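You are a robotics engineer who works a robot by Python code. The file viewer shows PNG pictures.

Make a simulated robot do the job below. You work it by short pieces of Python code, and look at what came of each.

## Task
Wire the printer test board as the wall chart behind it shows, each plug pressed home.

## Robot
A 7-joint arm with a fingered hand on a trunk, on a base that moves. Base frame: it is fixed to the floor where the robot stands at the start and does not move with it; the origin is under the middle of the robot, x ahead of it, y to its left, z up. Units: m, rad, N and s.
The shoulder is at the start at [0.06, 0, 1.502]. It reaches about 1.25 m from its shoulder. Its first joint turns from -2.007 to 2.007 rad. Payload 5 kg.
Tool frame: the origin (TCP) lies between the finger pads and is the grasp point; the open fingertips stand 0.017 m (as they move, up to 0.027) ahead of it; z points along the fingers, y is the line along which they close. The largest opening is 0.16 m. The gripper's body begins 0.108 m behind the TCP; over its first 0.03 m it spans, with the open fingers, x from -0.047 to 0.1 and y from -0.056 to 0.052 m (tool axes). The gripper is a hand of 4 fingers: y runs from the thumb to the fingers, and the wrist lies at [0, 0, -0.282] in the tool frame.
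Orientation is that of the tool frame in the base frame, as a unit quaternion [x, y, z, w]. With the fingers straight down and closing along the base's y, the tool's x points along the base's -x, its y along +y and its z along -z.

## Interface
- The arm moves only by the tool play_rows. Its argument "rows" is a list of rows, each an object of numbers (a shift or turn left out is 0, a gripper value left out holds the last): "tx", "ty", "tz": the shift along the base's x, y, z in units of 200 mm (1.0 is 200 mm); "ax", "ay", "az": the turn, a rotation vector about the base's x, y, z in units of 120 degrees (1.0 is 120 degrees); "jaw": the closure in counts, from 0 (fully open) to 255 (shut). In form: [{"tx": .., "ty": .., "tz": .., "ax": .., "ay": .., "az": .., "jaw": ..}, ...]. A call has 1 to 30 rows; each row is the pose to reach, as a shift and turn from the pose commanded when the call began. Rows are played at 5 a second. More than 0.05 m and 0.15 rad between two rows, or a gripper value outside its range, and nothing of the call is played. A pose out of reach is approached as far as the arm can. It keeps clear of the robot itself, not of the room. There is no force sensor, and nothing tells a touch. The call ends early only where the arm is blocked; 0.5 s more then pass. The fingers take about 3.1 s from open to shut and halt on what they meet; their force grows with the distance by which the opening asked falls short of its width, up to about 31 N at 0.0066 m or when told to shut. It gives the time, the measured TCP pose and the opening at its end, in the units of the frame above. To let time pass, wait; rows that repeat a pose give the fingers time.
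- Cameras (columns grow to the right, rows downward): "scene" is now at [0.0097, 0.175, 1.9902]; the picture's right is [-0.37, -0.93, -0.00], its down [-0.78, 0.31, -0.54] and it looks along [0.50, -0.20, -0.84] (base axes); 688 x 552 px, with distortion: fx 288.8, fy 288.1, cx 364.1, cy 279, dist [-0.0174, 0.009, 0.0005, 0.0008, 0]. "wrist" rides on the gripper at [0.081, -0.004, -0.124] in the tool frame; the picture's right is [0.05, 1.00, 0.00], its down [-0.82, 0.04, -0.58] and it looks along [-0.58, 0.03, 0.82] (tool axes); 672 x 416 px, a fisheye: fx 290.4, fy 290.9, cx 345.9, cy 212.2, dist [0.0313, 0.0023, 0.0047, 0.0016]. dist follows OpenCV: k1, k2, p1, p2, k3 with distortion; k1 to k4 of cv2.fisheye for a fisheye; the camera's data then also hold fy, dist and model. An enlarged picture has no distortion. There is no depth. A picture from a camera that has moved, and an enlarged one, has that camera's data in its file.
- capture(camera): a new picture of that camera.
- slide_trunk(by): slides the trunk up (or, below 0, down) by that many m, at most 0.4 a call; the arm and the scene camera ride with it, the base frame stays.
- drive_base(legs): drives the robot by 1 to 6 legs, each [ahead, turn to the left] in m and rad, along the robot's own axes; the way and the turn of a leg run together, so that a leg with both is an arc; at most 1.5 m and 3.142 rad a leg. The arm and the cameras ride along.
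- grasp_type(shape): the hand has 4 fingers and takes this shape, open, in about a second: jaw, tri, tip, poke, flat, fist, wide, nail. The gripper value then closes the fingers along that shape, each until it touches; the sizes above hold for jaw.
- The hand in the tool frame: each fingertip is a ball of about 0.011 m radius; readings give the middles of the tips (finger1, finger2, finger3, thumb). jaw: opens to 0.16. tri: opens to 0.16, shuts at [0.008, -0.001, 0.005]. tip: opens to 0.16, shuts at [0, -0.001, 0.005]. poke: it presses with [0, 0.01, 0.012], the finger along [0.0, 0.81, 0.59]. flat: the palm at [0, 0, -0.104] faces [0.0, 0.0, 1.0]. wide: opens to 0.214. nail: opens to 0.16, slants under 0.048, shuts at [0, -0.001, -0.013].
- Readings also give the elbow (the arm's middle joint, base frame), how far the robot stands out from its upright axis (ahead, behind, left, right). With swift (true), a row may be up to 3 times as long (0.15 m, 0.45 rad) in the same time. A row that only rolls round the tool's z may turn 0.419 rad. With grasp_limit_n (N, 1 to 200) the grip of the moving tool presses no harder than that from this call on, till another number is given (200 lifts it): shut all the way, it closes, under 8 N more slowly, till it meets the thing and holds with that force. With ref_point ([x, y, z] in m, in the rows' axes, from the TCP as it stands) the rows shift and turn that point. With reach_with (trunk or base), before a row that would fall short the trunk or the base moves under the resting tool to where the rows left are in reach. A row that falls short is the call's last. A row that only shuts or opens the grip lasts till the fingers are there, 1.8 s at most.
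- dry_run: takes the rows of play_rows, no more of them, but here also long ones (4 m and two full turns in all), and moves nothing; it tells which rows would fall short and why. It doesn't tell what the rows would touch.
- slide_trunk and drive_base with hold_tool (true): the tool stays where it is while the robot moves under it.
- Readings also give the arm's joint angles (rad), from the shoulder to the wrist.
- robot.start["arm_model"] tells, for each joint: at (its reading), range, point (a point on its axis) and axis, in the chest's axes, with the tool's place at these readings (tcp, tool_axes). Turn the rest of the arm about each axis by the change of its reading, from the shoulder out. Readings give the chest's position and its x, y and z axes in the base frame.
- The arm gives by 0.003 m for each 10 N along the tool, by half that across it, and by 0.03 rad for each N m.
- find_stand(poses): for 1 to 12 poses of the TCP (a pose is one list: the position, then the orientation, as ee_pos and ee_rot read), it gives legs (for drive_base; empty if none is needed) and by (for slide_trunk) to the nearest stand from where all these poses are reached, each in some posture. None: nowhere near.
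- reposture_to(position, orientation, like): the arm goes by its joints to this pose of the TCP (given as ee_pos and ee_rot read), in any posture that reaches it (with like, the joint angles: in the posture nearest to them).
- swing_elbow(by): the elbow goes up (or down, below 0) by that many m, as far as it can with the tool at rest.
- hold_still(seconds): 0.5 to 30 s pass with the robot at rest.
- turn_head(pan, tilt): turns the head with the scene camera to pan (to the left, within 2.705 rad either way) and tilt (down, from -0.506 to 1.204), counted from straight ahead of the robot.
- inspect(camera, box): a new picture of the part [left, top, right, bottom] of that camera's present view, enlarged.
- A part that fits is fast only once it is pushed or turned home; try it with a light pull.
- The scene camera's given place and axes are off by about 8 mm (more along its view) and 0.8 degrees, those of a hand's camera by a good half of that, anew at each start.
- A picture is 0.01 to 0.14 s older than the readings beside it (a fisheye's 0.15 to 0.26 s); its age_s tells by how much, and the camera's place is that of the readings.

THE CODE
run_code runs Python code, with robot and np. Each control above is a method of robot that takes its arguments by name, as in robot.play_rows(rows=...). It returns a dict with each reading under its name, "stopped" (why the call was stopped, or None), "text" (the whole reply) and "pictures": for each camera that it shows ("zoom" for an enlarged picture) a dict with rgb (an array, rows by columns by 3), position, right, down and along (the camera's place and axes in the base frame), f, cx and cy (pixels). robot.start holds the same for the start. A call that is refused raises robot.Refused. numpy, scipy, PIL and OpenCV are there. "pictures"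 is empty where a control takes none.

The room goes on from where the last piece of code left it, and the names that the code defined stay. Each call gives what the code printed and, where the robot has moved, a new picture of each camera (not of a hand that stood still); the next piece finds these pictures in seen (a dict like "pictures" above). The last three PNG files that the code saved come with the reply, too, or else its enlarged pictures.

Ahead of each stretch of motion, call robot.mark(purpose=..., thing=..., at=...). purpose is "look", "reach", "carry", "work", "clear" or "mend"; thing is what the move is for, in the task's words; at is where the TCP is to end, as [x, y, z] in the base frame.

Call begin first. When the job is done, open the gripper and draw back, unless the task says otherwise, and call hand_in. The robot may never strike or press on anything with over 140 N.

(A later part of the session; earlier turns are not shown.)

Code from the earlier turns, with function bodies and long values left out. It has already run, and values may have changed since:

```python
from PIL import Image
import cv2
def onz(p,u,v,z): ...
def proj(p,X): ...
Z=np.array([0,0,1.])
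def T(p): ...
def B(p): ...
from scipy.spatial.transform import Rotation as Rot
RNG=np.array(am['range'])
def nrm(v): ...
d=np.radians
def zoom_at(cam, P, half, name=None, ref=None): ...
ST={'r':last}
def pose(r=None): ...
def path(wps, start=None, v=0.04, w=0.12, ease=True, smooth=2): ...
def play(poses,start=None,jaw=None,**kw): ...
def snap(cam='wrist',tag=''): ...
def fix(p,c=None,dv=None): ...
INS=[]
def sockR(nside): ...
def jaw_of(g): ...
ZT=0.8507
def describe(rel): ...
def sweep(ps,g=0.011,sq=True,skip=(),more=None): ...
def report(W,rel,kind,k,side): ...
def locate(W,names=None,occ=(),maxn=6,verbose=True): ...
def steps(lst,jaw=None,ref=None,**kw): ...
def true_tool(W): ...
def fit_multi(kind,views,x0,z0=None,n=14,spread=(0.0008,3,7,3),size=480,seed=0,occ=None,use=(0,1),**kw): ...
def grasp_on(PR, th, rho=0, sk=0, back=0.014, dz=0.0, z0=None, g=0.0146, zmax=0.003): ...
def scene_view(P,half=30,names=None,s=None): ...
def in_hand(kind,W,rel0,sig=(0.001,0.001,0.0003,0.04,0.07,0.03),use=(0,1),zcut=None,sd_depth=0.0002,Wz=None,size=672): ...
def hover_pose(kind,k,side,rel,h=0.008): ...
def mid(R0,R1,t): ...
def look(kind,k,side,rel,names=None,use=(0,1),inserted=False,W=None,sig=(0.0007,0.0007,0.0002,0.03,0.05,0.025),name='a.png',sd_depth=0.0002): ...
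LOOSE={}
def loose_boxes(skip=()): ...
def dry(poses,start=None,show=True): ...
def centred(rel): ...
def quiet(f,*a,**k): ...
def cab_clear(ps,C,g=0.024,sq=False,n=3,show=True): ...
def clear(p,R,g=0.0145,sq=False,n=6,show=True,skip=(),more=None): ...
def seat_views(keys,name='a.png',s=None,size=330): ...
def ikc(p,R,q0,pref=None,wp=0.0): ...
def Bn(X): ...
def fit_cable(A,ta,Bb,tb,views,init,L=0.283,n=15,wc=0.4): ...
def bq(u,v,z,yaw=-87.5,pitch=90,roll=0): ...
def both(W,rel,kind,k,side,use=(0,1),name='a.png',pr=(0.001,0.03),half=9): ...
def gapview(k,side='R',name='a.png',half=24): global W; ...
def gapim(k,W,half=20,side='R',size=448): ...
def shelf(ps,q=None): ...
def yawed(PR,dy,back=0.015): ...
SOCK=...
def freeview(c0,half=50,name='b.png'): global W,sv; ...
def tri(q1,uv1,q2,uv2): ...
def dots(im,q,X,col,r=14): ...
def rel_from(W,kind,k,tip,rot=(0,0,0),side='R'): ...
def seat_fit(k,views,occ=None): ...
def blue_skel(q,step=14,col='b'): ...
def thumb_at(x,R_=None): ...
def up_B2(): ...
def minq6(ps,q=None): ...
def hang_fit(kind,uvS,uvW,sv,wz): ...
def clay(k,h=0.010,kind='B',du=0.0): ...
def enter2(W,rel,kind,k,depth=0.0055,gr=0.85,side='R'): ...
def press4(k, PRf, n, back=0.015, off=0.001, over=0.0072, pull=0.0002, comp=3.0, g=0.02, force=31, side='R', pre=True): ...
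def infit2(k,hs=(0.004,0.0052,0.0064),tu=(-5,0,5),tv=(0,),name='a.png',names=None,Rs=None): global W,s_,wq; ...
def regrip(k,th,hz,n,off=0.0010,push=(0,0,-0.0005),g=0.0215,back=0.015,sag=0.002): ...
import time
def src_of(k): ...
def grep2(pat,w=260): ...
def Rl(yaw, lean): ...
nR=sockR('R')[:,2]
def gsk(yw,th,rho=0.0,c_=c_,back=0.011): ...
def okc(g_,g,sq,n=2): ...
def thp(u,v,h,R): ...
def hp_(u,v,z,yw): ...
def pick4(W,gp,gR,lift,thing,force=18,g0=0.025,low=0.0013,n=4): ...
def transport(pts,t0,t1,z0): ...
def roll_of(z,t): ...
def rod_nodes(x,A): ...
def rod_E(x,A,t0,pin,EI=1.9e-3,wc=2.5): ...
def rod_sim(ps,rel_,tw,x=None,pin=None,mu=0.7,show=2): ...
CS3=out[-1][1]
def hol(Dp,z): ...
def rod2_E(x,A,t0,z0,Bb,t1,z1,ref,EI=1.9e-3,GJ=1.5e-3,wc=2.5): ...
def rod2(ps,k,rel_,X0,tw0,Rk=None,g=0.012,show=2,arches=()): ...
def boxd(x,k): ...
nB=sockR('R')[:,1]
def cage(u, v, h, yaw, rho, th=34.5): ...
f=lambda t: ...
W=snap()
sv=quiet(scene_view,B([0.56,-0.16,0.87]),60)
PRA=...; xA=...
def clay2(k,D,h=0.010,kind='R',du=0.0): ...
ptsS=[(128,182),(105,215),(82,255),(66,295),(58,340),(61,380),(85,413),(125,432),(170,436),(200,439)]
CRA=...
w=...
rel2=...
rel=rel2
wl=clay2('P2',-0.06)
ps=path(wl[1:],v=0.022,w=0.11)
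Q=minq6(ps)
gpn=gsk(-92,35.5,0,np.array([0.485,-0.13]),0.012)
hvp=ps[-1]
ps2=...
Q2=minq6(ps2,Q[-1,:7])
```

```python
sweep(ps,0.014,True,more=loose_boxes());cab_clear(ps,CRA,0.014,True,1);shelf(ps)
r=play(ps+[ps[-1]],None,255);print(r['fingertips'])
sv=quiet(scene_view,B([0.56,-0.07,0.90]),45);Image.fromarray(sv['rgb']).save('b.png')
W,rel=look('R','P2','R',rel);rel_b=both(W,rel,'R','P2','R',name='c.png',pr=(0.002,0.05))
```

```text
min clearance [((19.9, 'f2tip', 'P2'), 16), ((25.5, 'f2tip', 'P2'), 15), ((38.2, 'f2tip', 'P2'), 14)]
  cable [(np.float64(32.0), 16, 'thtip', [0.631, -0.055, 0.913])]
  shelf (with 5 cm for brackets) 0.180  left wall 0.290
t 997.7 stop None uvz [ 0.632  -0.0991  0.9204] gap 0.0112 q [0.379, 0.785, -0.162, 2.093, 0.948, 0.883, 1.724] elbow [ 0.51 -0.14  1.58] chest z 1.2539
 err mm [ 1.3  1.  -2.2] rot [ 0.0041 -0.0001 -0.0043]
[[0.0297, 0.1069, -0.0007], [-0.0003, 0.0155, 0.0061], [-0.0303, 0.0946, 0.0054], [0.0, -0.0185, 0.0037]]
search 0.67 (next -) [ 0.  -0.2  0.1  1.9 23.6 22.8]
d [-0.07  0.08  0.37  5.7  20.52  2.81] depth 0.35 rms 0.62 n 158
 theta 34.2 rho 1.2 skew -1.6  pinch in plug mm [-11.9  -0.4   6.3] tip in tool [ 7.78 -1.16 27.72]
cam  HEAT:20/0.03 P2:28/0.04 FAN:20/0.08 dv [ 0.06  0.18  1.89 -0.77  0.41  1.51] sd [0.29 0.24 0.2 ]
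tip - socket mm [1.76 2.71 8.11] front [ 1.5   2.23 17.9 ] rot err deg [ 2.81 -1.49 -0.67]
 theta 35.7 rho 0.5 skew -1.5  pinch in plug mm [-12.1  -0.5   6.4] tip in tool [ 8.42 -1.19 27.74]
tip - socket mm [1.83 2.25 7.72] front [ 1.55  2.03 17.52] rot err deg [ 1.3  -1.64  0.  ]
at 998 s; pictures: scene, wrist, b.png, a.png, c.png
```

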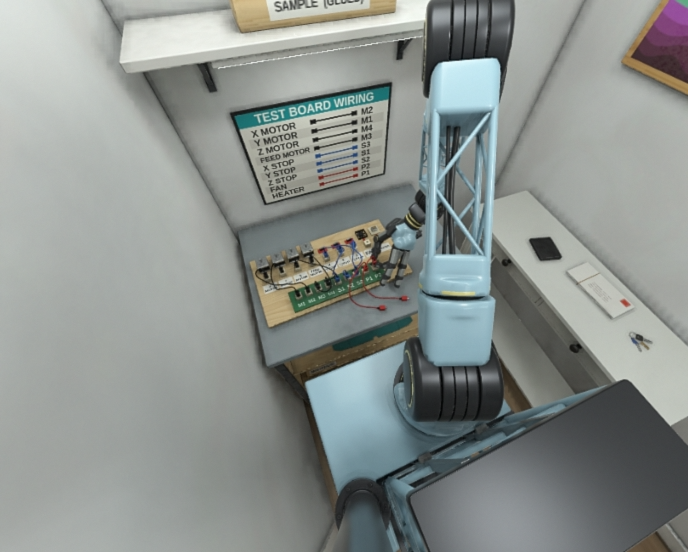

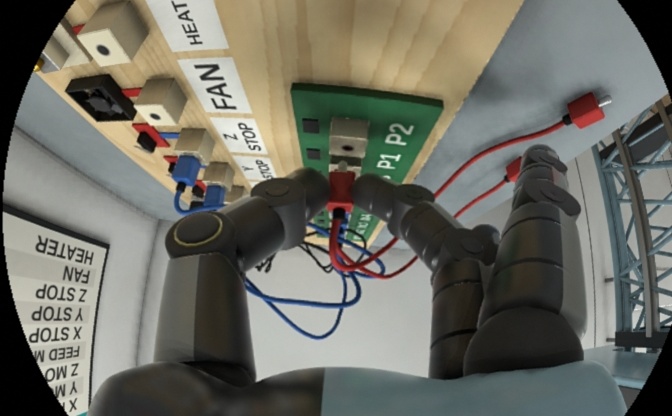

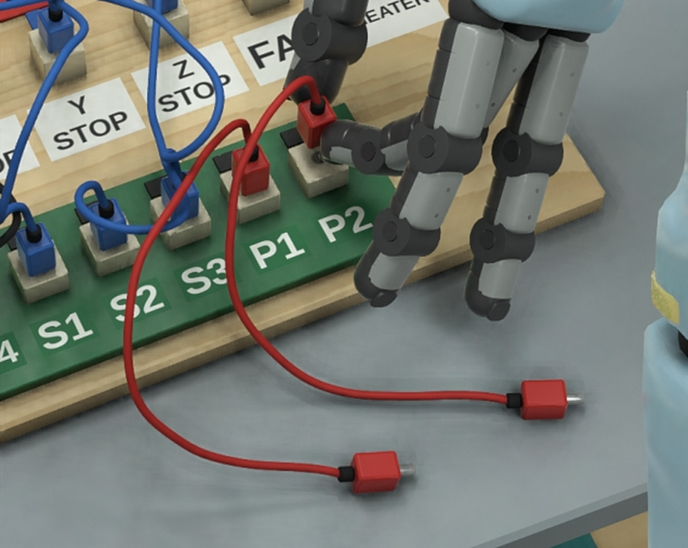

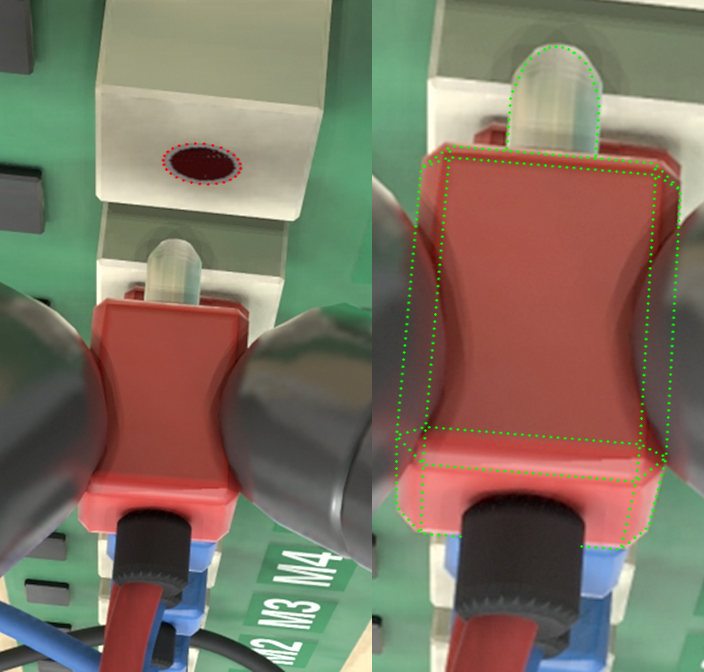

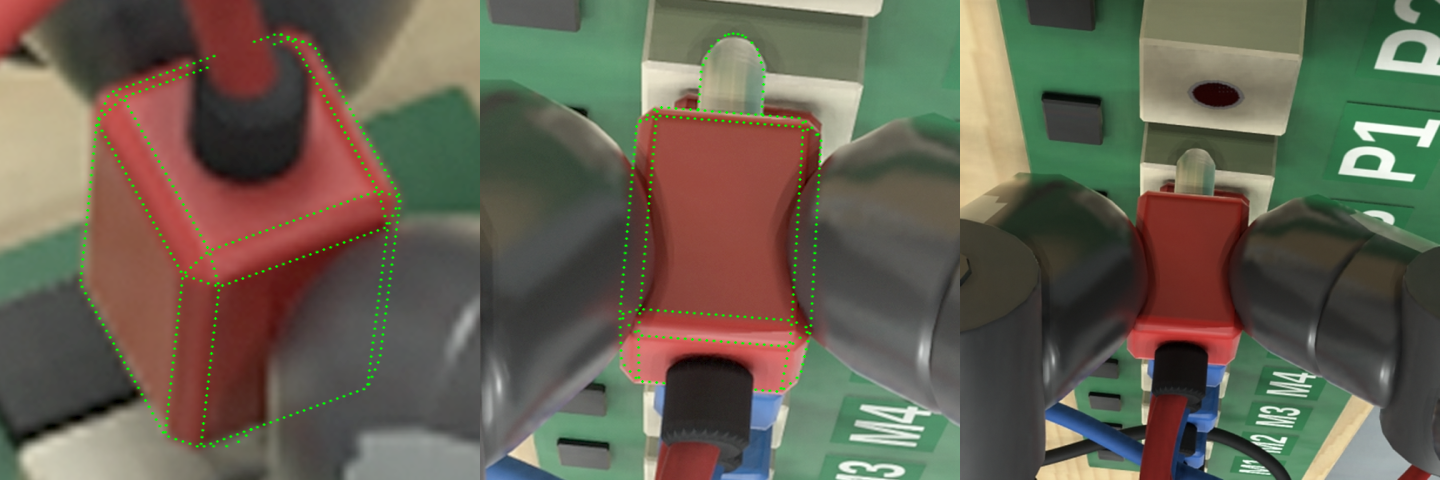

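```python
rel=rel_from(W,'R','P2',(1.8,2.25,7.8),(1.5,-1.6,0))
robot.mark(purpose='work',thing='red plug into P2',at=list(hover_pose('R','P2','R',rel,-0.0098)[0]))
def enter3(W,rel,kind,k,n,depth=0.008,lean=0.0012,gr=0.9):
    # as enter2; the last rows also bear against the off-axis pinch (n: the side on which the hand leans)
    e,er,tip=report(W,rel,kind,k,'R');P,R=true_tool(W);a,b=-e[0],-e[1];rr=np.array(-er*gr);h=e[2];s_=-T(n)*lean
    L=[(a*0.8,b*0.8,max(0.005,h*0.7)-h,*(rr*0.7)),(a,b,0.003-h,*rr),(a,b,0.0015-h,*rr),(a,b,-0.001-h,*rr),(a+s_[0]*0.2,b+s_[1]*0.2,-0.0042-h,*rr),(a+s_[0]*0.7,b+s_[1]*0.7,-0.0065-h,*rr),(a+s_[0],b+s_[1],-depth-h,*rr),(a+s_[0],b+s_[1],-depth+0.001-h,*rr)]
    return steps(L,ref=tip-P)
r=enter3(W,rel,'R','P2',nR,depth=0.0085,lean=0.0013);print(r['fingertips'])
PRf=infit2('P2',hs=(0.003,0.0045,0.006),tu=(-3,1,5),tv=(0,))
```

```text
theta 35.5 rho 0.5 skew -1.6  pinch in plug mm [-12.   -0.4   6.4] tip in tool [ 8.37 -1.16 27.68]
tip - socket mm [1.8  2.25 7.8 ] front [ 1.53  1.99 17.59] rot err deg [ 1.5 -1.6 -0. ]
t 999.7 stop None uvz [ 0.6313 -0.0996  0.9072] gap 0.0106 q [0.36, 0.806, -0.171, 2.082, 0.939, 0.864, 1.747] elbow [ 0.51 -0.14  1.57] chest z 1.2538
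[[0.0297, 0.1069, -0.0007], [0.0006, 0.0119, 0.0041], [-0.0301, 0.0947, 0.0055], [0.0002, -0.0152, 0.0032]]
cam  HEAT:23/0.02 P2:8/0.14 FAN:23/0.06 dv [-0.31  0.31  0.58 -0.14  0.12 -0.71] sd [0.38 0.27 0.26]
[ 99. 213.   0.] front [-0.4 -0.   5.3] rot [-6.5 -0.9 -0.2]
[105. 165.   0.] front [0.1 0.6 2.4] rot [ 3.2  4.  19. ]
[ 81. 208. -39.] front [-0.4  0.9  6. ] rot [ 4.8  0.3 -3.2]
pinch [-0.7 -6.1 16.1]
at 1000 s; pictures: scene, wrist, a.png
```

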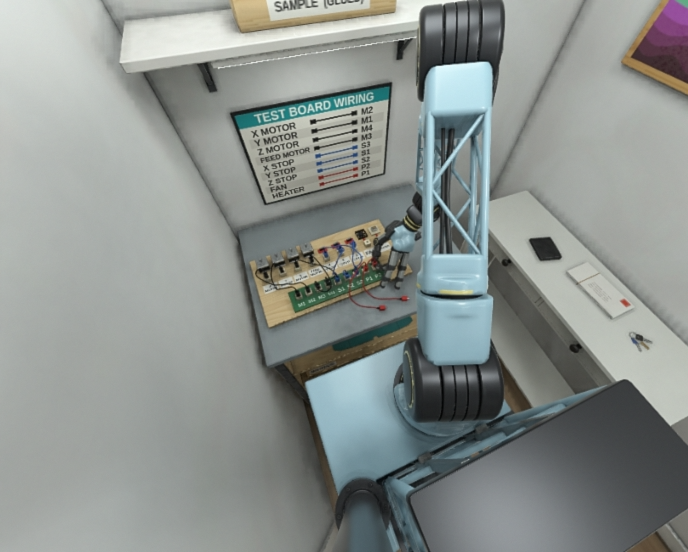

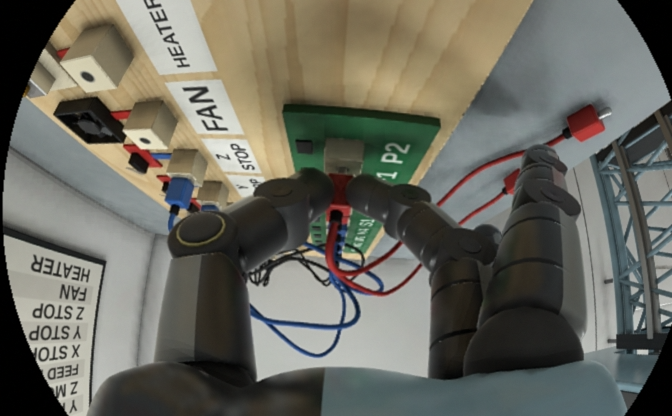

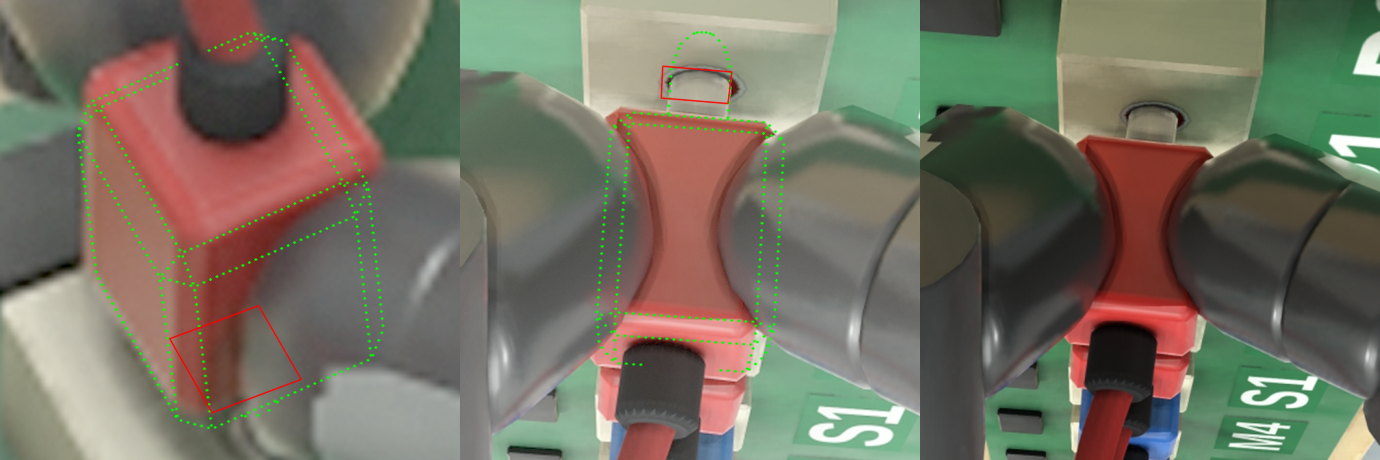

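```python
PRf=infit2('P2',hs=(0.0052,0.0062),tu=(-4,0,4),tv=(2,6),names=['HEAT','FAN'])
print(ST['r']['fingertips'])
```

```text
cam  HEAT:23/0.03 FAN:24/0.04 dv [-0.07  0.48  0.38  0.01  0.08 -0.38] sd [0.37 0.35 0.25]
[ 91. 212. -32.] front [-0.1  1.   5.8] rot [2.3 5.  5. ]
[ 89. 211. -31.] front [-0.1  0.9  5.8] rot [2.3 5.  5.2]
[ 89. 210. -31.] front [-0.1  1.   5.8] rot [2.3 5.1 5.5]
pinch [-0.9 -6.3 16.3]
[[0.0297, 0.1069, -0.0007], [0.0006, 0.0119, 0.0041], [-0.0301, 0.0947, 0.0055], [0.0002, -0.0152, 0.0032]]
at 1000 s; pictures: a.png
```

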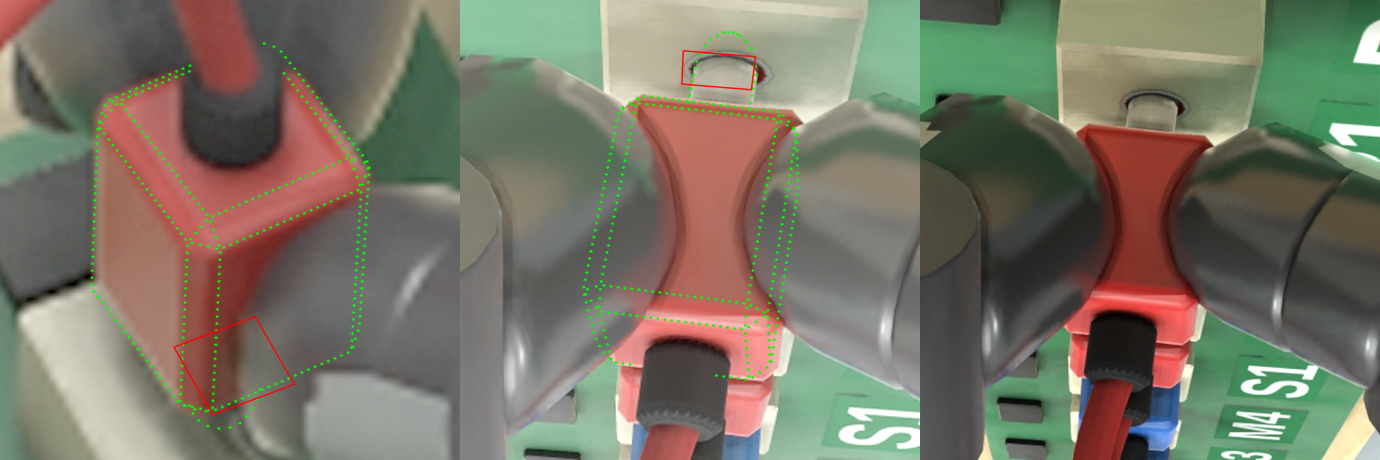

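```python
r=regrip('P2',33,0.0058,nR,push=(0,-0.0005,0.001),g=0.021,sag=0.0025);print(r['fingertips'])
PRf=infit2('P2',hs=(0.005,0.0062),tu=(-12,-6,0),tv=(-5,0,5),names=['HEAT','FAN'])
```

```text
t 1002.2 stop None uvz [ 0.6308 -0.0959  0.9147] gap 0.0201 q [0.312, 0.778, -0.194, 2.096, 0.923, 0.838, 1.813] elbow [ 0.51 -0.12  1.58] chest z 1.2539
 err mm [-0.2 -1.  -0.2] rot [ 0.0009 -0.0021  0.0002]
[[0.0302, 0.1248, -0.0152], [-0.0003, 0.0204, 0.0053], [-0.03, 0.1219, -0.0126], [0.0003, -0.0222, 0.0035]]
cam  HEAT:21/0.03 FAN:23/0.02 dv [ 0.24 -1.23  0.61  1.44  0.68  0.33] sd [0.35 0.35 0.24]
[175. 935.  -2.] front [-0.2 -0.4  5.7] rot [-2.2  2.7  2. ]
[184. 922.   0.] front [-0.3 -0.4  6. ] rot [0.8 2.9 2. ]
[184. 921.   0.] front [-0.3 -0.4  6. ] rot [0.8 2.9 2.1]
pinch [-0.1 -1.5 22.9]
at 1002 s; pictures: scene, wrist, a.png
```

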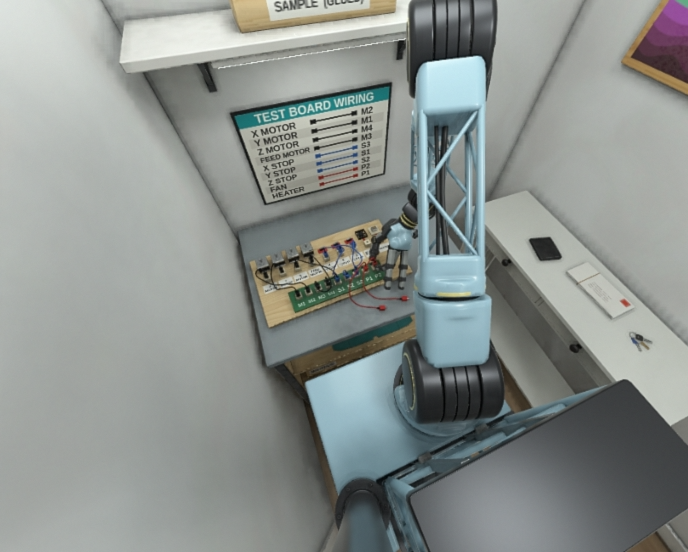

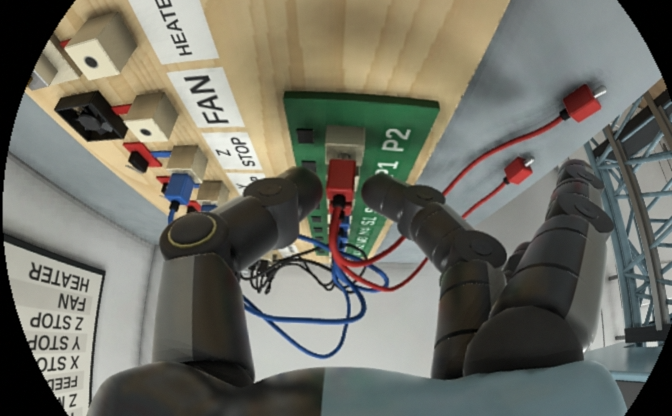

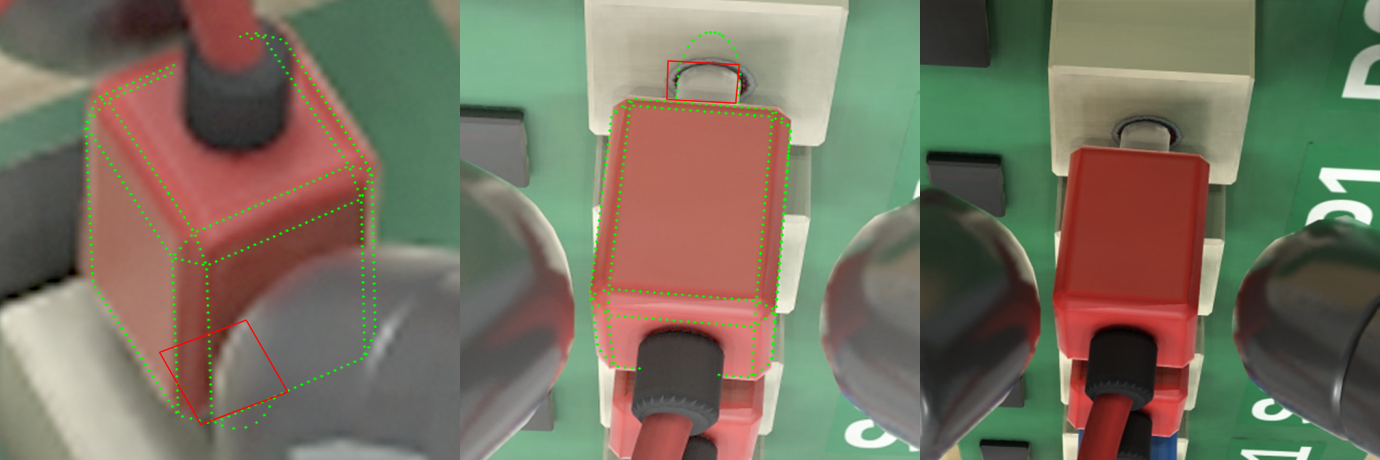

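```python
PRf=(B(SOCK['P2']+[-0.0003,0.0,0.006]),Rot.from_rotvec(B([d(1),d(2.9),d(2)])).as_matrix()@sockR('R'))
r=press4('P2',PRf,nR,comp=3.0,over=0.0075,g=0.021,pull=0.0004,off=0.0005);print(r['fingertips'])
INS.append('P2');gapview('P2',half=20);seat_views(['S3','P1','P2'],'b.png')
```

```text
shift [ 0.6  0.8 -1.9] rem 6.0 turn [-1.   0.1  0. ] end pinch [ 1.1 -0.5 15.4]
t 1005.5 stop None uvz [ 0.633  -0.0933  0.9056] gap 0.0106 q [0.298, 0.789, -0.194, 2.096, 0.927, 0.815, 1.82] elbow [ 0.52 -0.12  1.57] chest z 1.2536
 err mm [ 1.   0.9 -1.4] rot [0.0007 0.0058 0.0014]
[[0.0305, 0.0993, 0.003], [0.0004, 0.016, 0.0065], [-0.0302, 0.0947, 0.0037], [-0.0005, -0.0155, 0.0035]]
cam  HEAT:19/0.02 FAN:26/0.06 dv [ 0.9  -0.28  1.39  0.11  0.86  0.08] sd [0.36 0.34 0.26]
now pinch [ 0.6 -0.1 14.3] [(-1.5, 'thtip', 'plugP2'), (-0.6, 'f2tip', 'plugP2'), (1.9, 'thtip', 'bootP2'), (2.8, 'f2tip', 'bootP2')]
at 1005 s; pictures: scene, wrist, a.png, b.png
```

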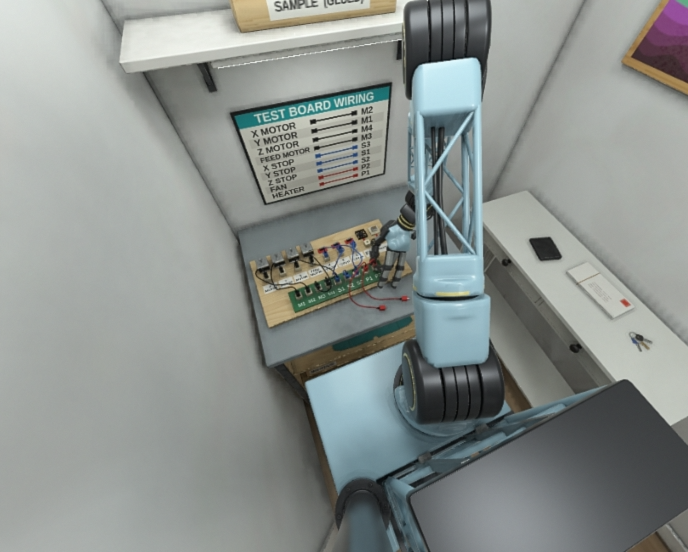

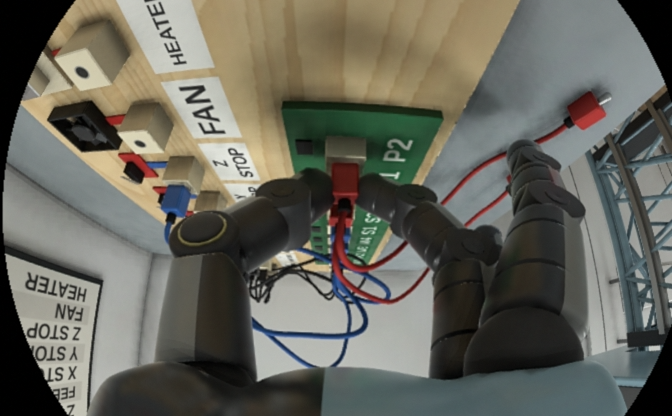

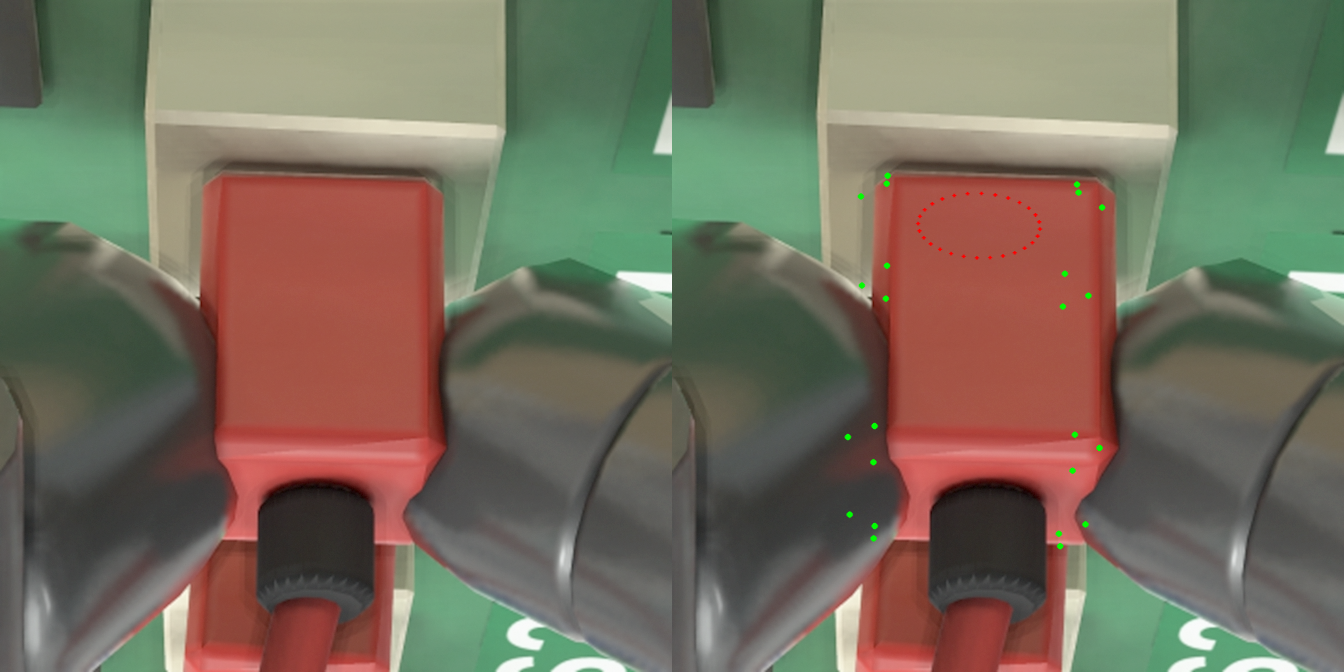

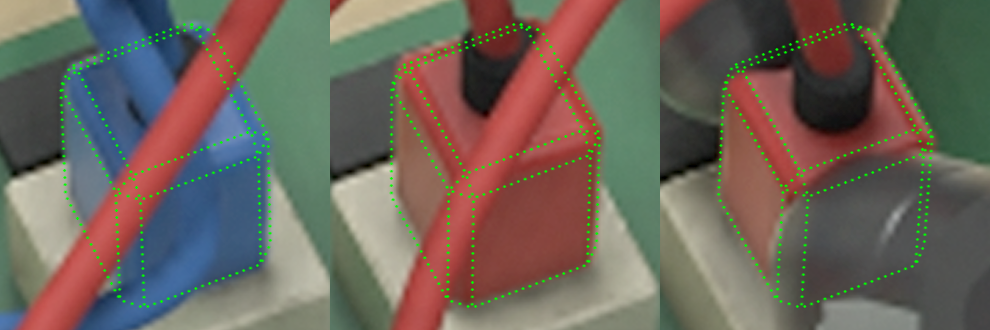

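```python
p0,R0=pose();bt=-R0[:,2]
ex=[(p0+bt*0.075+Z*0.04+B([-0.012,-0.018,0]),R0),(p0+bt*0.08+Z*0.047+B([-0.018,-0.022,0]),R0)]
f=lambda t:(p0+bt*0.05*t+(Z*0.016+B([0,-0.008,0]))*t**1.2,R0)
ps=[f(0),f(0.02),f(0.14),f(0.45),f(0.95)]+ex;st=(p0+Z*0.001,R0)
if dry(ps,st):
    robot.mark(purpose='clear',thing='red plug in P2',at=list(ps[-1][0]))
    r=play(ps,st,[jaw_of(0.021)]*4+[jaw_of(0.026)]*3)
    W=snap();locate(W);Image.fromarray(np.hstack([gapim(k,W,13,size=420) for k in ('P2','P1')])).save('a.png')
    sv=quiet(scene_view,B([0.56,-0.07,0.90]),45);Image.fromarray(sv['rgb']).save('b.png')
    c0=onz(sv,543,397,ZT+0.010);s1_=quiet(scene_view,c0,9);w1_=fix(zoom_at('wrist',c0,30,None,W),None,W['dv']);ims=[];fits=[]
    for ro in (0,90):
        x_,PR_,im=fit_multi('R',[s1_,w1_],np.array([T(c0)[0]-0.002,T(c0)[1]-0.01,0,d(-102),d(4),d(ro)]),ZT,n=8,spread=(0.0015,4,3,3),size=340);ims.append(im);fits.append((x_,PR_))
    Image.fromarray(np.hstack(ims)).save('c.png')
    print([p[:2] for p in blue_skel(W,18,'r') if p[2]<4.5])
```

```text
Traceback (most recent call last):
  File "code659", line 7, in <module>
    r=play(ps,st,[jaw_of(0.021)]*4+[jaw_of(0.026)]*3)
  File "code12", line 38, in play
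    r=robot.play_rows(rows=torows(poses[i:i+n],start,jaws[i:i+n]),**kw); ST['r']=r
Refused: row 6 steps farther than a row can; nothing moved
at 1005 s; pictures: scene, wrist
```

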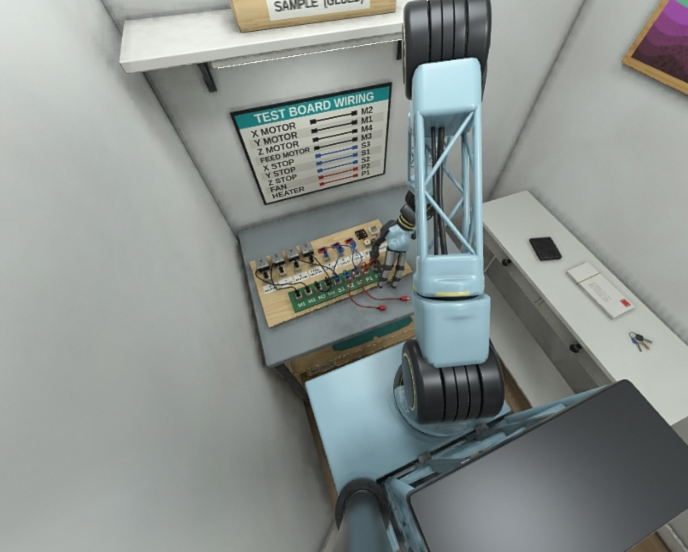

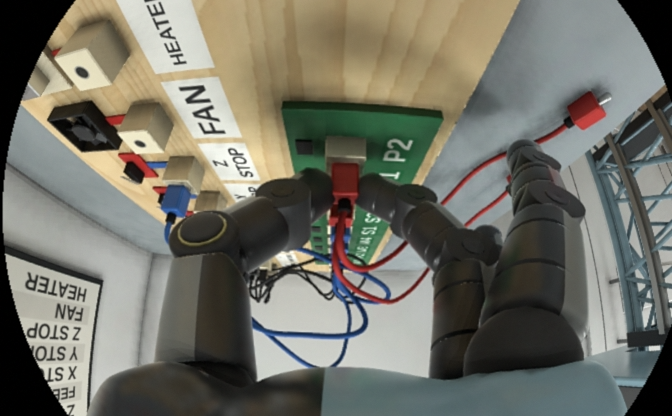

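```python
ex=[(p0+bt*0.066+Z*0.031+B([-0.007,-0.014,0]),R0),(p0+bt*0.077+Z*0.043+B([-0.015,-0.02,0]),R0),(p0+bt*0.08+Z*0.047+B([-0.018,-0.022,0]),R0)]
ps=[f(0),f(0.02),f(0.14),f(0.45),f(0.95)]+ex
if dry(ps,st):
    robot.mark(purpose='clear',thing='red plug in P2',at=list(ps[-1][0]))
    r=play(ps,st,[jaw_of(0.021)]*4+[jaw_of(0.026)]*4)
    W=snap();locate(W);Image.fromarray(np.hstack([gapim(k,W,13,size=420) for k in ('P2','P1')])).save('a.png')
    sv=quiet(scene_view,B([0.56,-0.07,0.90]),45);Image.fromarray(sv['rgb']).save('b.png')
    c0=onz(sv,543,397,ZT+0.010);s1_=quiet(scene_view,c0,9);w1_=fix(zoom_at('wrist',c0,30,None,W),None,W['dv']);ims=[];fits=[]
    for ro in (0,90):
        x_,PR_,im=fit_multi('R',[s1_,w1_],np.array([T(c0)[0]-0.002,T(c0)[1]-0.01,0,d(-102),d(4),d(ro)]),ZT,n=8,spread=(0.0015,4,3,3),size=340);ims.append(im);fits.append((x_,PR_))
    Image.fromarray(np.hstack(ims)).save('c.png')
    print([p[:2] for p in blue_skel(W,18,'r') if p[2]<4.5])
```

```text
t 1007.5 stop None uvz [ 0.615  -0.1578  1.0202] gap 0.0245 q [0.319, 0.599, -0.318, 2.08, 0.742, 1.014, 1.925] elbow [ 0.44 -0.11  1.64] chest z 1.2539
 err mm [-1.7 -0.2 -0.3] rot [-0.0025 -0.0022 -0.0035]
cam  HEAT:16/0.04 FAN:20/0.07 dv [ 0.13 -0.56  0.1   1.13  0.57  0.07] sd [0.5  0.56 0.39]
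scores [(1018, [-105.0, -3.0, 3.0]), (1017, [-104.0, -4.0, 3.0]), (958, [-104.0, -4.0, -0.0]), (915, [-106.0, -2.0, 3.0])]
front [ 0.482  -0.1517  0.859 ] yaw,pitch,roll [-105.2   -2.6    3.4] lift 0.02
scores [(1009, [-105.0, -3.0, 94.0]), (1003, [-105.0, -3.0, 95.0]), (907, [-106.0, -1.0, 96.0]), (864, [-106.0, 3.0, 89.0])]
front [ 0.4824 -0.1519  0.8596] yaw,pitch,roll [-105.1   -3.1   93.9] lift 0.03
[(322, 134), (189, 103), (162, 28), (182, 73), (198, 132), (220, 159), (325, 152), (9, 202), (463, 80), (339, 164), (6, 171), (22, 182), (333, 183), (361, 205), (447, 91), (432, 102), (417, 115), (403, 131), (442, 135), (389, 144), (429, 149), (416, 165)]
at 1007 s; pictures: scene, wrist, a.png, b.png, c.png
```

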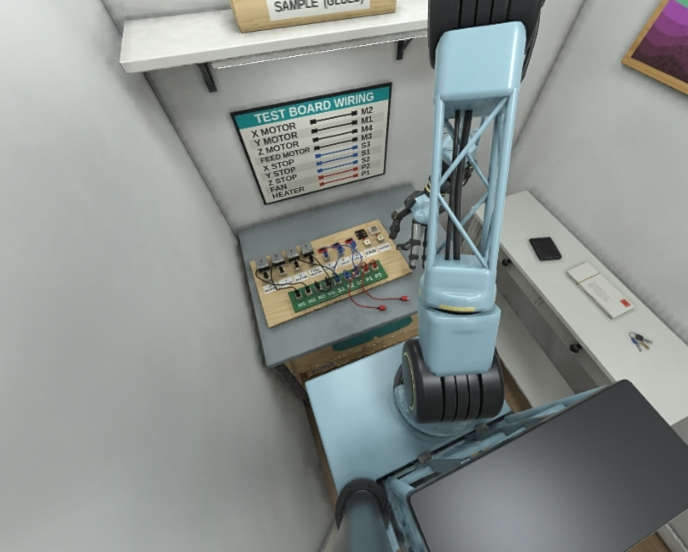

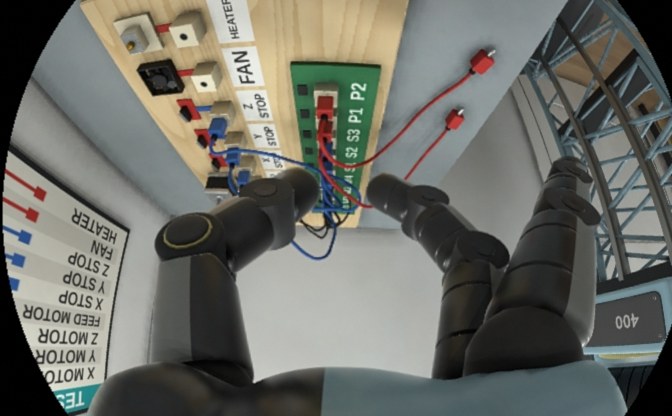

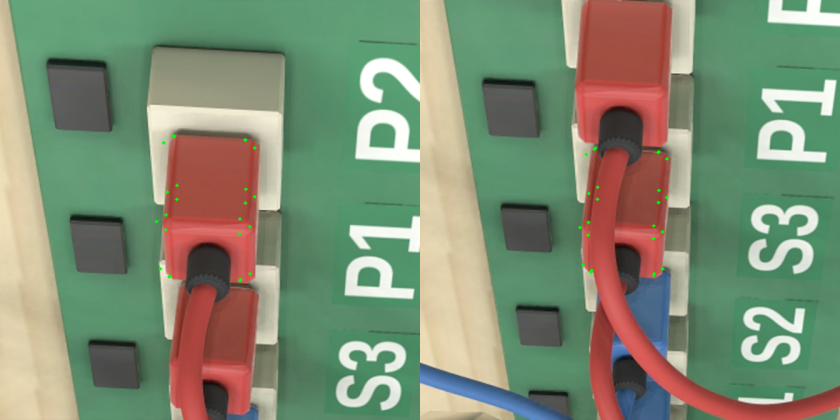

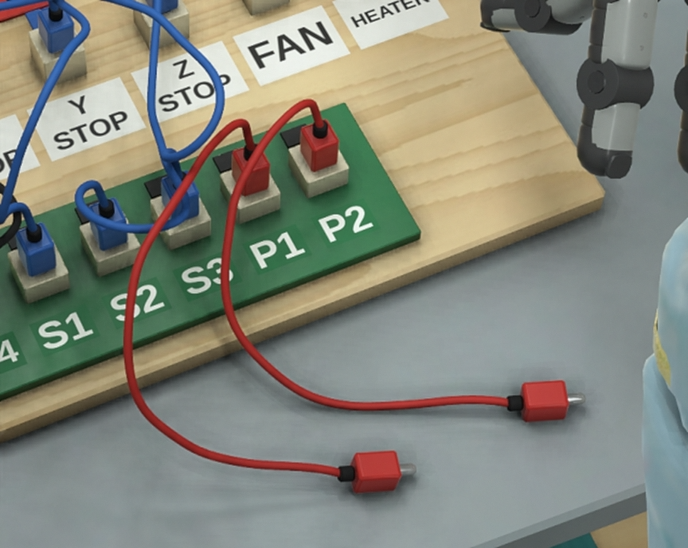

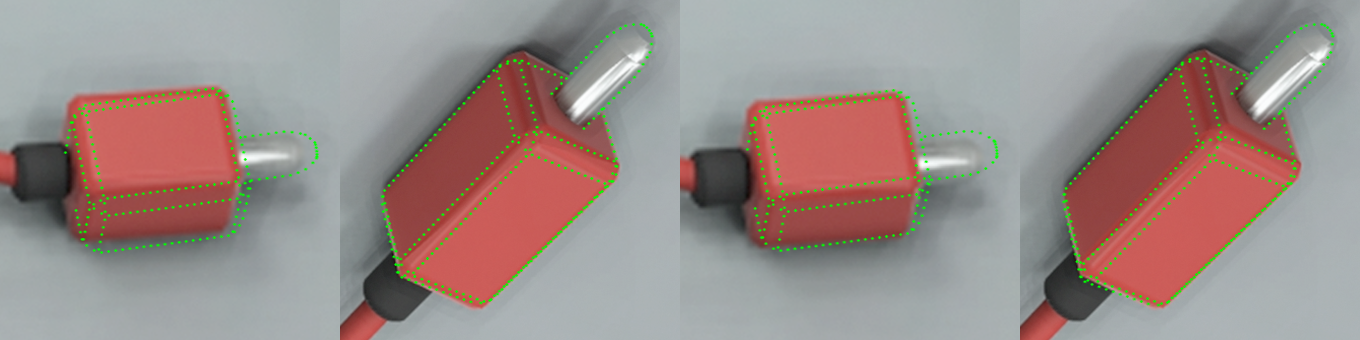

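```python
import time
s=snap('scene');Image.fromarray(s['rgb']).save('a.png')
sv=quiet(scene_view,B([0.55,-0.11,0.88]),48)
Image.fromarray(sv['rgb']).save('b.png')
W=snap();Image.fromarray(W['rgb']).save('c.png')
print(fits, xA, PRA)
print(np.round(CRA,3))
r=ST['r'];print({k:v for k,v in r.items() if k not in('pictures','text')})
print(RNG)
```

```text
[(array([ 0.482 , -0.1517,  0.    , -1.8357, -0.0455,  0.0599]), (array([ 0.4442, -0.2409,  0.859 ]), array([[-0.4407,  0.897 , -0.0337],
       [-0.8965, -0.4379,  0.0672],
       [ 0.0455,  0.0598,  0.9972]]))), (array([ 0.4824, -0.1519,  0.    , -1.835 , -0.0534,  1.6387]), (array([ 0.4445, -0.2412,  0.8596]), array([[-0.4399, -0.0374, -0.8973],
       [-0.8964,  0.0777,  0.4363],
       [ 0.0534,  0.9963, -0.0677]])))] [ 0.4794 -0.064  -0.     -1.8061  0.1454  1.6032] (array([ 0.4584, -0.1543,  0.8581]), array([[-0.4101, -0.0895, -0.9076],
       [-0.9005, -0.1183,  0.4185],
       [-0.1448,  0.9889, -0.0321]]))
[[ 0.631 -0.055  0.913]
 [ 0.63  -0.049  0.933]
 [ 0.624 -0.038  0.948]
 [ 0.611 -0.024  0.955]
 [ 0.598 -0.009  0.954]
 [ 0.586  0.006  0.948]
 [ 0.573  0.02   0.939]
 [ 0.56   0.03   0.928]
 [ 0.546  0.037  0.915]
 [ 0.532  0.037  0.901]
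 [ 0.518  0.029  0.888]
 [ 0.507  0.015  0.879]
 [ 0.499 -0.003  0.872]
 [ 0.493 -0.021  0.867]
 [ 0.485 -0.039  0.862]]
{'stopped': None, 'clock': 1007.5, 'ee_pos': [0.5736, -0.2722, 1.0202], 'ee_rot': [-0.623, 0.733, 0.178, 0.208], 'finger_gap': 0.0245, 'shape': 'tip', 'fingertips': [[0.0299, 0.124, -0.0152], [0.0001, 0.0232, 0.007], [-0.03, 0.1236, -0.0155], [-0.0005, -0.0249, 0.0043]], 'joint angles': [0.319, 0.599, -0.318, 2.08, 0.742, 1.014, 1.925], 'elbow': [0.4146, -0.1941, 1.6415], "joints allow a turn about the tool's z of": [1.396, -6.283], 'trunk travel left (down, up)': [-0.608, 0.382], 'robot x, y, heading': [0.0906, -0.0178, -0.194], 'stands out': [0.605, 0.31, 0.35, 0.372], 'chest position': [0.0889, -0.0171, 1.2539], 'chest axes': [[0.9822, -0.1877, 0.0], [0.1877, 0.9822, 0.0], [0.0, 0.0, 1.0]], 'head pan, tilt': [-0.379, 1.004]}
[[-1.9548  1.9548]
 [-0.3142  2.7053]
 [-2.5656  2.5656]
 [ 0.0349  2.5656]
 [-2.8623  2.8623]
 [-2.0071  2.0071]
 [-3.002   3.002 ]]
at 1007 s; pictures: a.png, b.png, c.png
```

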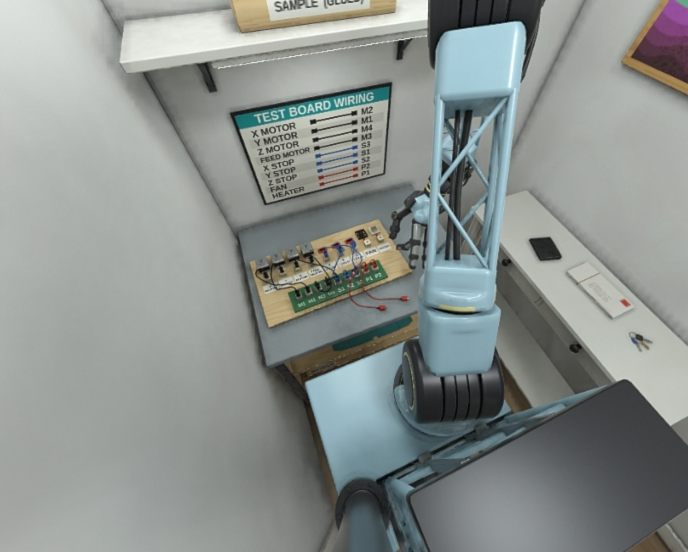

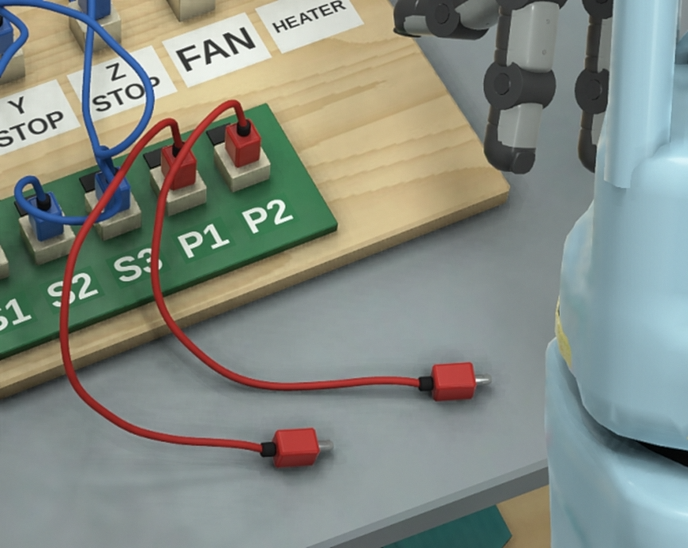

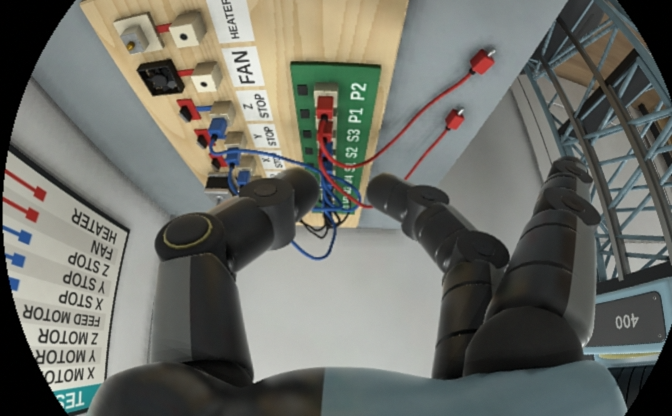

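```python
locate(W);wq=fix(W,None,W['dv'])
PRB=fits[0][1]
Bb=T(PRB[0]-PRB[1][:,0]*0.026)
ptsS=[(235,102),(205,122),(178,160),(160,215),(157,280),(175,330),(215,368),(270,386),(340,384),(410,382)]
ptsW=[(463,80),(447,91),(432,102),(417,115),(403,131),(389,144),(339,164),(325,152),(322,134)]
init=[SOCK['P2']+[0,0,0.026],[0.625,-0.07,0.95],[0.58,-0.03,0.94],[0.53,-0.02,0.89],[0.5,-0.07,0.865],Bb]
CRB=fit_cable(SOCK['P2']+[0,0,0.026],Z,Bb,T(PRB[1][:,0]),[(sv,ptsS),(wq,ptsW)],init)
print(np.round(CRB,3))
im=sv['rgb'].copy()
for C_,col in((CRB,(0,255,0)),(CRA,(255,255,0))):
    for pt in proj(sv,Bn(C_)): cv2.circle(im,tuple(pt.astype(int).tolist()),2,col,-1)
Image.fromarray(im).save('a.png')
lb=loose_boxes()
print(LOOSE.keys())
for dy in(0,8,15):
  for th in(33,35.5,38):
    g_=quiet(grasp_on,yawed(PRB,dy,0.012),d(th),0,0,back=0.012,g=0.0151)
    print(dy,th,np.round(T(g_[0]),3),okc(g_,0.025,False),sorted(cab_clear([g_],CRB,0.025,show=False))[0],sorted(cab_clear([g_],CRA,0.025,show=False))[0])
```

```text
cam  HEAT:16/0.03 FAN:22/0.08 dv [ 0.14 -0.61  0.19  1.    0.26  0.22] sd [0.51 0.56 0.4 ]
cost 7.1
[[ 0.632 -0.091  0.913]
 [ 0.632 -0.084  0.932]
 [ 0.625 -0.067  0.938]
 [ 0.614 -0.05   0.934]
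 [ 0.602 -0.036  0.925]
 [ 0.589 -0.027  0.913]
 [ 0.575 -0.021  0.9  ]
 [ 0.56  -0.02   0.886]
 [ 0.546 -0.026  0.873]
 [ 0.533 -0.037  0.862]
 [ 0.522 -0.053  0.856]
 [ 0.514 -0.072  0.855]
 [ 0.506 -0.09   0.856]
 [ 0.499 -0.109  0.859]
 [ 0.489 -0.127  0.858]]
dict_keys(['RA'])
0 33 [ 0.485 -0.135  0.865] [(-4.1, 'f3pip', 'table'), (9.5, 'f3p', 'RA')] (np.float64(1.4), 0, 'body', [0.564, -0.02, 0.89]) (np.float64(6.1), 0, 'wrist', [0.559, 0.031, 0.927])
0 35.5 [ 0.485 -0.135  0.866] [(-0.8, 'f3pip', 'table'), (12.0, 'f3p', 'RA')] (np.float64(6.3), 0, 'body', [0.567, -0.02, 0.892]) (np.float64(12.5), 0, 'wrist', [0.561, 0.029, 0.929])
0 38 [ 0.485 -0.136  0.866] [(2.4, 'f3pip', 'table'), (14.9, 'f3p', 'RA')] (np.float64(11.1), 0, 'body', [0.569, -0.02, 0.895]) (np.float64(14.7), 0, 'body', [0.573, 0.02, 0.939])
8 33 [ 0.484 -0.135  0.865] [(-1.3, 'f3pip', 'table'), (17.0, 'thpip', 'board')] (np.float64(11.4), 0, 'body', [0.556, -0.021, 0.883]) (np.float64(12.1), 0, 'body', [0.498, -0.007, 0.871])
8 35.5 [ 0.484 -0.136  0.866] [(1.6, 'f3pip', 'table'), (18.7, 'thpip', 'board')] (np.float64(12.1), 0, 'thtip', [0.489, -0.127, 0.858]) (np.float64(16.5), 0, 'body', [0.554, 0.034, 0.922])
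8 38 [ 0.484 -0.136  0.866] [(4.5, 'f3pip', 'table'), (20.4, 'thpip', 'board')] (np.float64(12.1), 0, 'thtip', [0.489, -0.127, 0.858]) (np.float64(19.7), 0, 'body', [0.559, 0.031, 0.927])
15 33 [ 0.484 -0.136  0.865] [(5.8, 'f3pip', 'table'), (20.8, 'thpip', 'board')] (np.float64(10.4), 0, 'thtip', [0.491, -0.124, 0.858]) (np.float64(15.1), 0, 'body', [0.524, 0.034, 0.893])
15 35.5 [ 0.484 -0.136  0.866] [(7.9, 'f3pip', 'table'), (22.3, 'thpip', 'board')] (np.float64(10.4), 0, 'thtip', [0.491, -0.124, 0.858]) (np.float64(21.0), 0, 'body', [0.497, -0.01, 0.87])
15 38 [ 0.484 -0.136  0.866] [(10.2, 'f3pip', 'table'), (23.8, 'thpip', 'board')] (np.float64(10.5), 0, 'thtip', [0.491, -0.124, 0.858]) (np.float64(26.5), 0, 'body', [0.497, -0.01, 0.87])
at 1007 s; pictures: a.png
```

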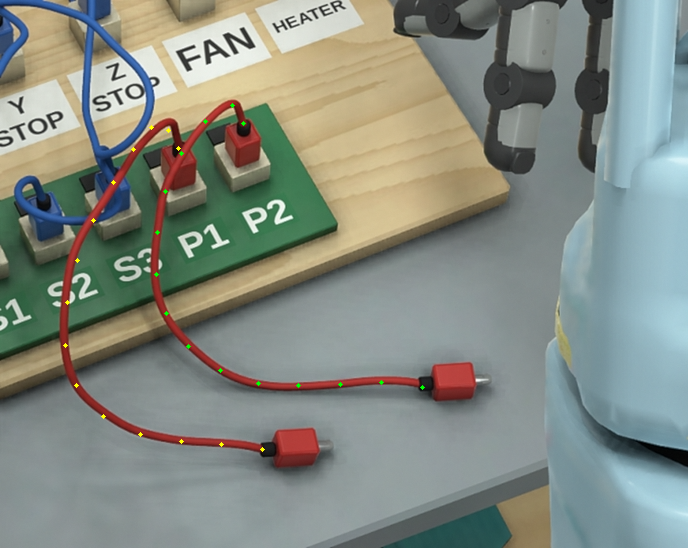

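```python
gp,gR=grasp_on(yawed(PRB,14,0.012),d(35),0,0,back=0.012,g=0.0151)
PRy=yawed(PRB,14,0.012)
rl=(gR.T@(PRy[0]-gp),gR.T@PRy[1]);describe(rl)
pre=(gp+Z*0.02,gR)
hi=(gp+Z*0.13,gR)
for q0 in([0.35,1.15,0.85,2.38,1.72,-1.55,1.95],ST['r']['joint angles'],[0.3,1.0,-0.5,2.2,-1.4,1.5,-1.2],[0.3,1.0,-0.5,2.2,1.4,1.5,1.2]):
    for tg in(hi,pre):
        q,e,el=ikc(*tg,q0);print(np.round(q,2),round(e,4),np.round(el,2))
print(nB,nR,T(nB))
```

```text
pinch over axis mm 4.5, finger3 over table mm -21.5, hand elevation 32
 theta 35.0 rho -0.0 skew -0.0  pinch in plug mm [-12.1   0.3   4.6] tip in tool [ 9.65 -1.   26.79]
[ 0.47  0.95  0.8   2.56  1.63 -1.62  1.86] 0.0 [ 0.54 -0.16  1.52]
[ 0.37  1.19  0.62  2.45  1.47 -1.62  2.  ] 0.0 [ 0.6  -0.15  1.4 ]
[-1.39  1.4  -1.16  2.56  0.87  0.38  2.77] 0.0 [0.28 0.48 1.32]
[-1.31  1.52 -0.91  2.45  0.99  0.29  2.88] 0.0 [0.31 0.47 1.25]
[-0.1   0.71  0.2   2.56 -1.4   1.11 -1.34] 0.0 [0.51 0.05 1.6 ]
[-0.08  1.02  0.21  2.45 -1.55  1.15 -1.12] 0.0 [0.6  0.04 1.48]
[-0.95  0.86 -0.68  2.56  2.08 -0.49  1.51] 0.0 [0.41 0.31 1.55]
[-0.95  1.18 -0.6   2.45  2.08 -0.33  1.7 ] 0.0 [0.45 0.37 1.41]
[ 0.9877 -0.1567  0.    ] [-0.1567 -0.9877  0.    ] [0.9994 0.0347 0.    ]
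at 1007 s; pictures: none, as the robot has not moved
```

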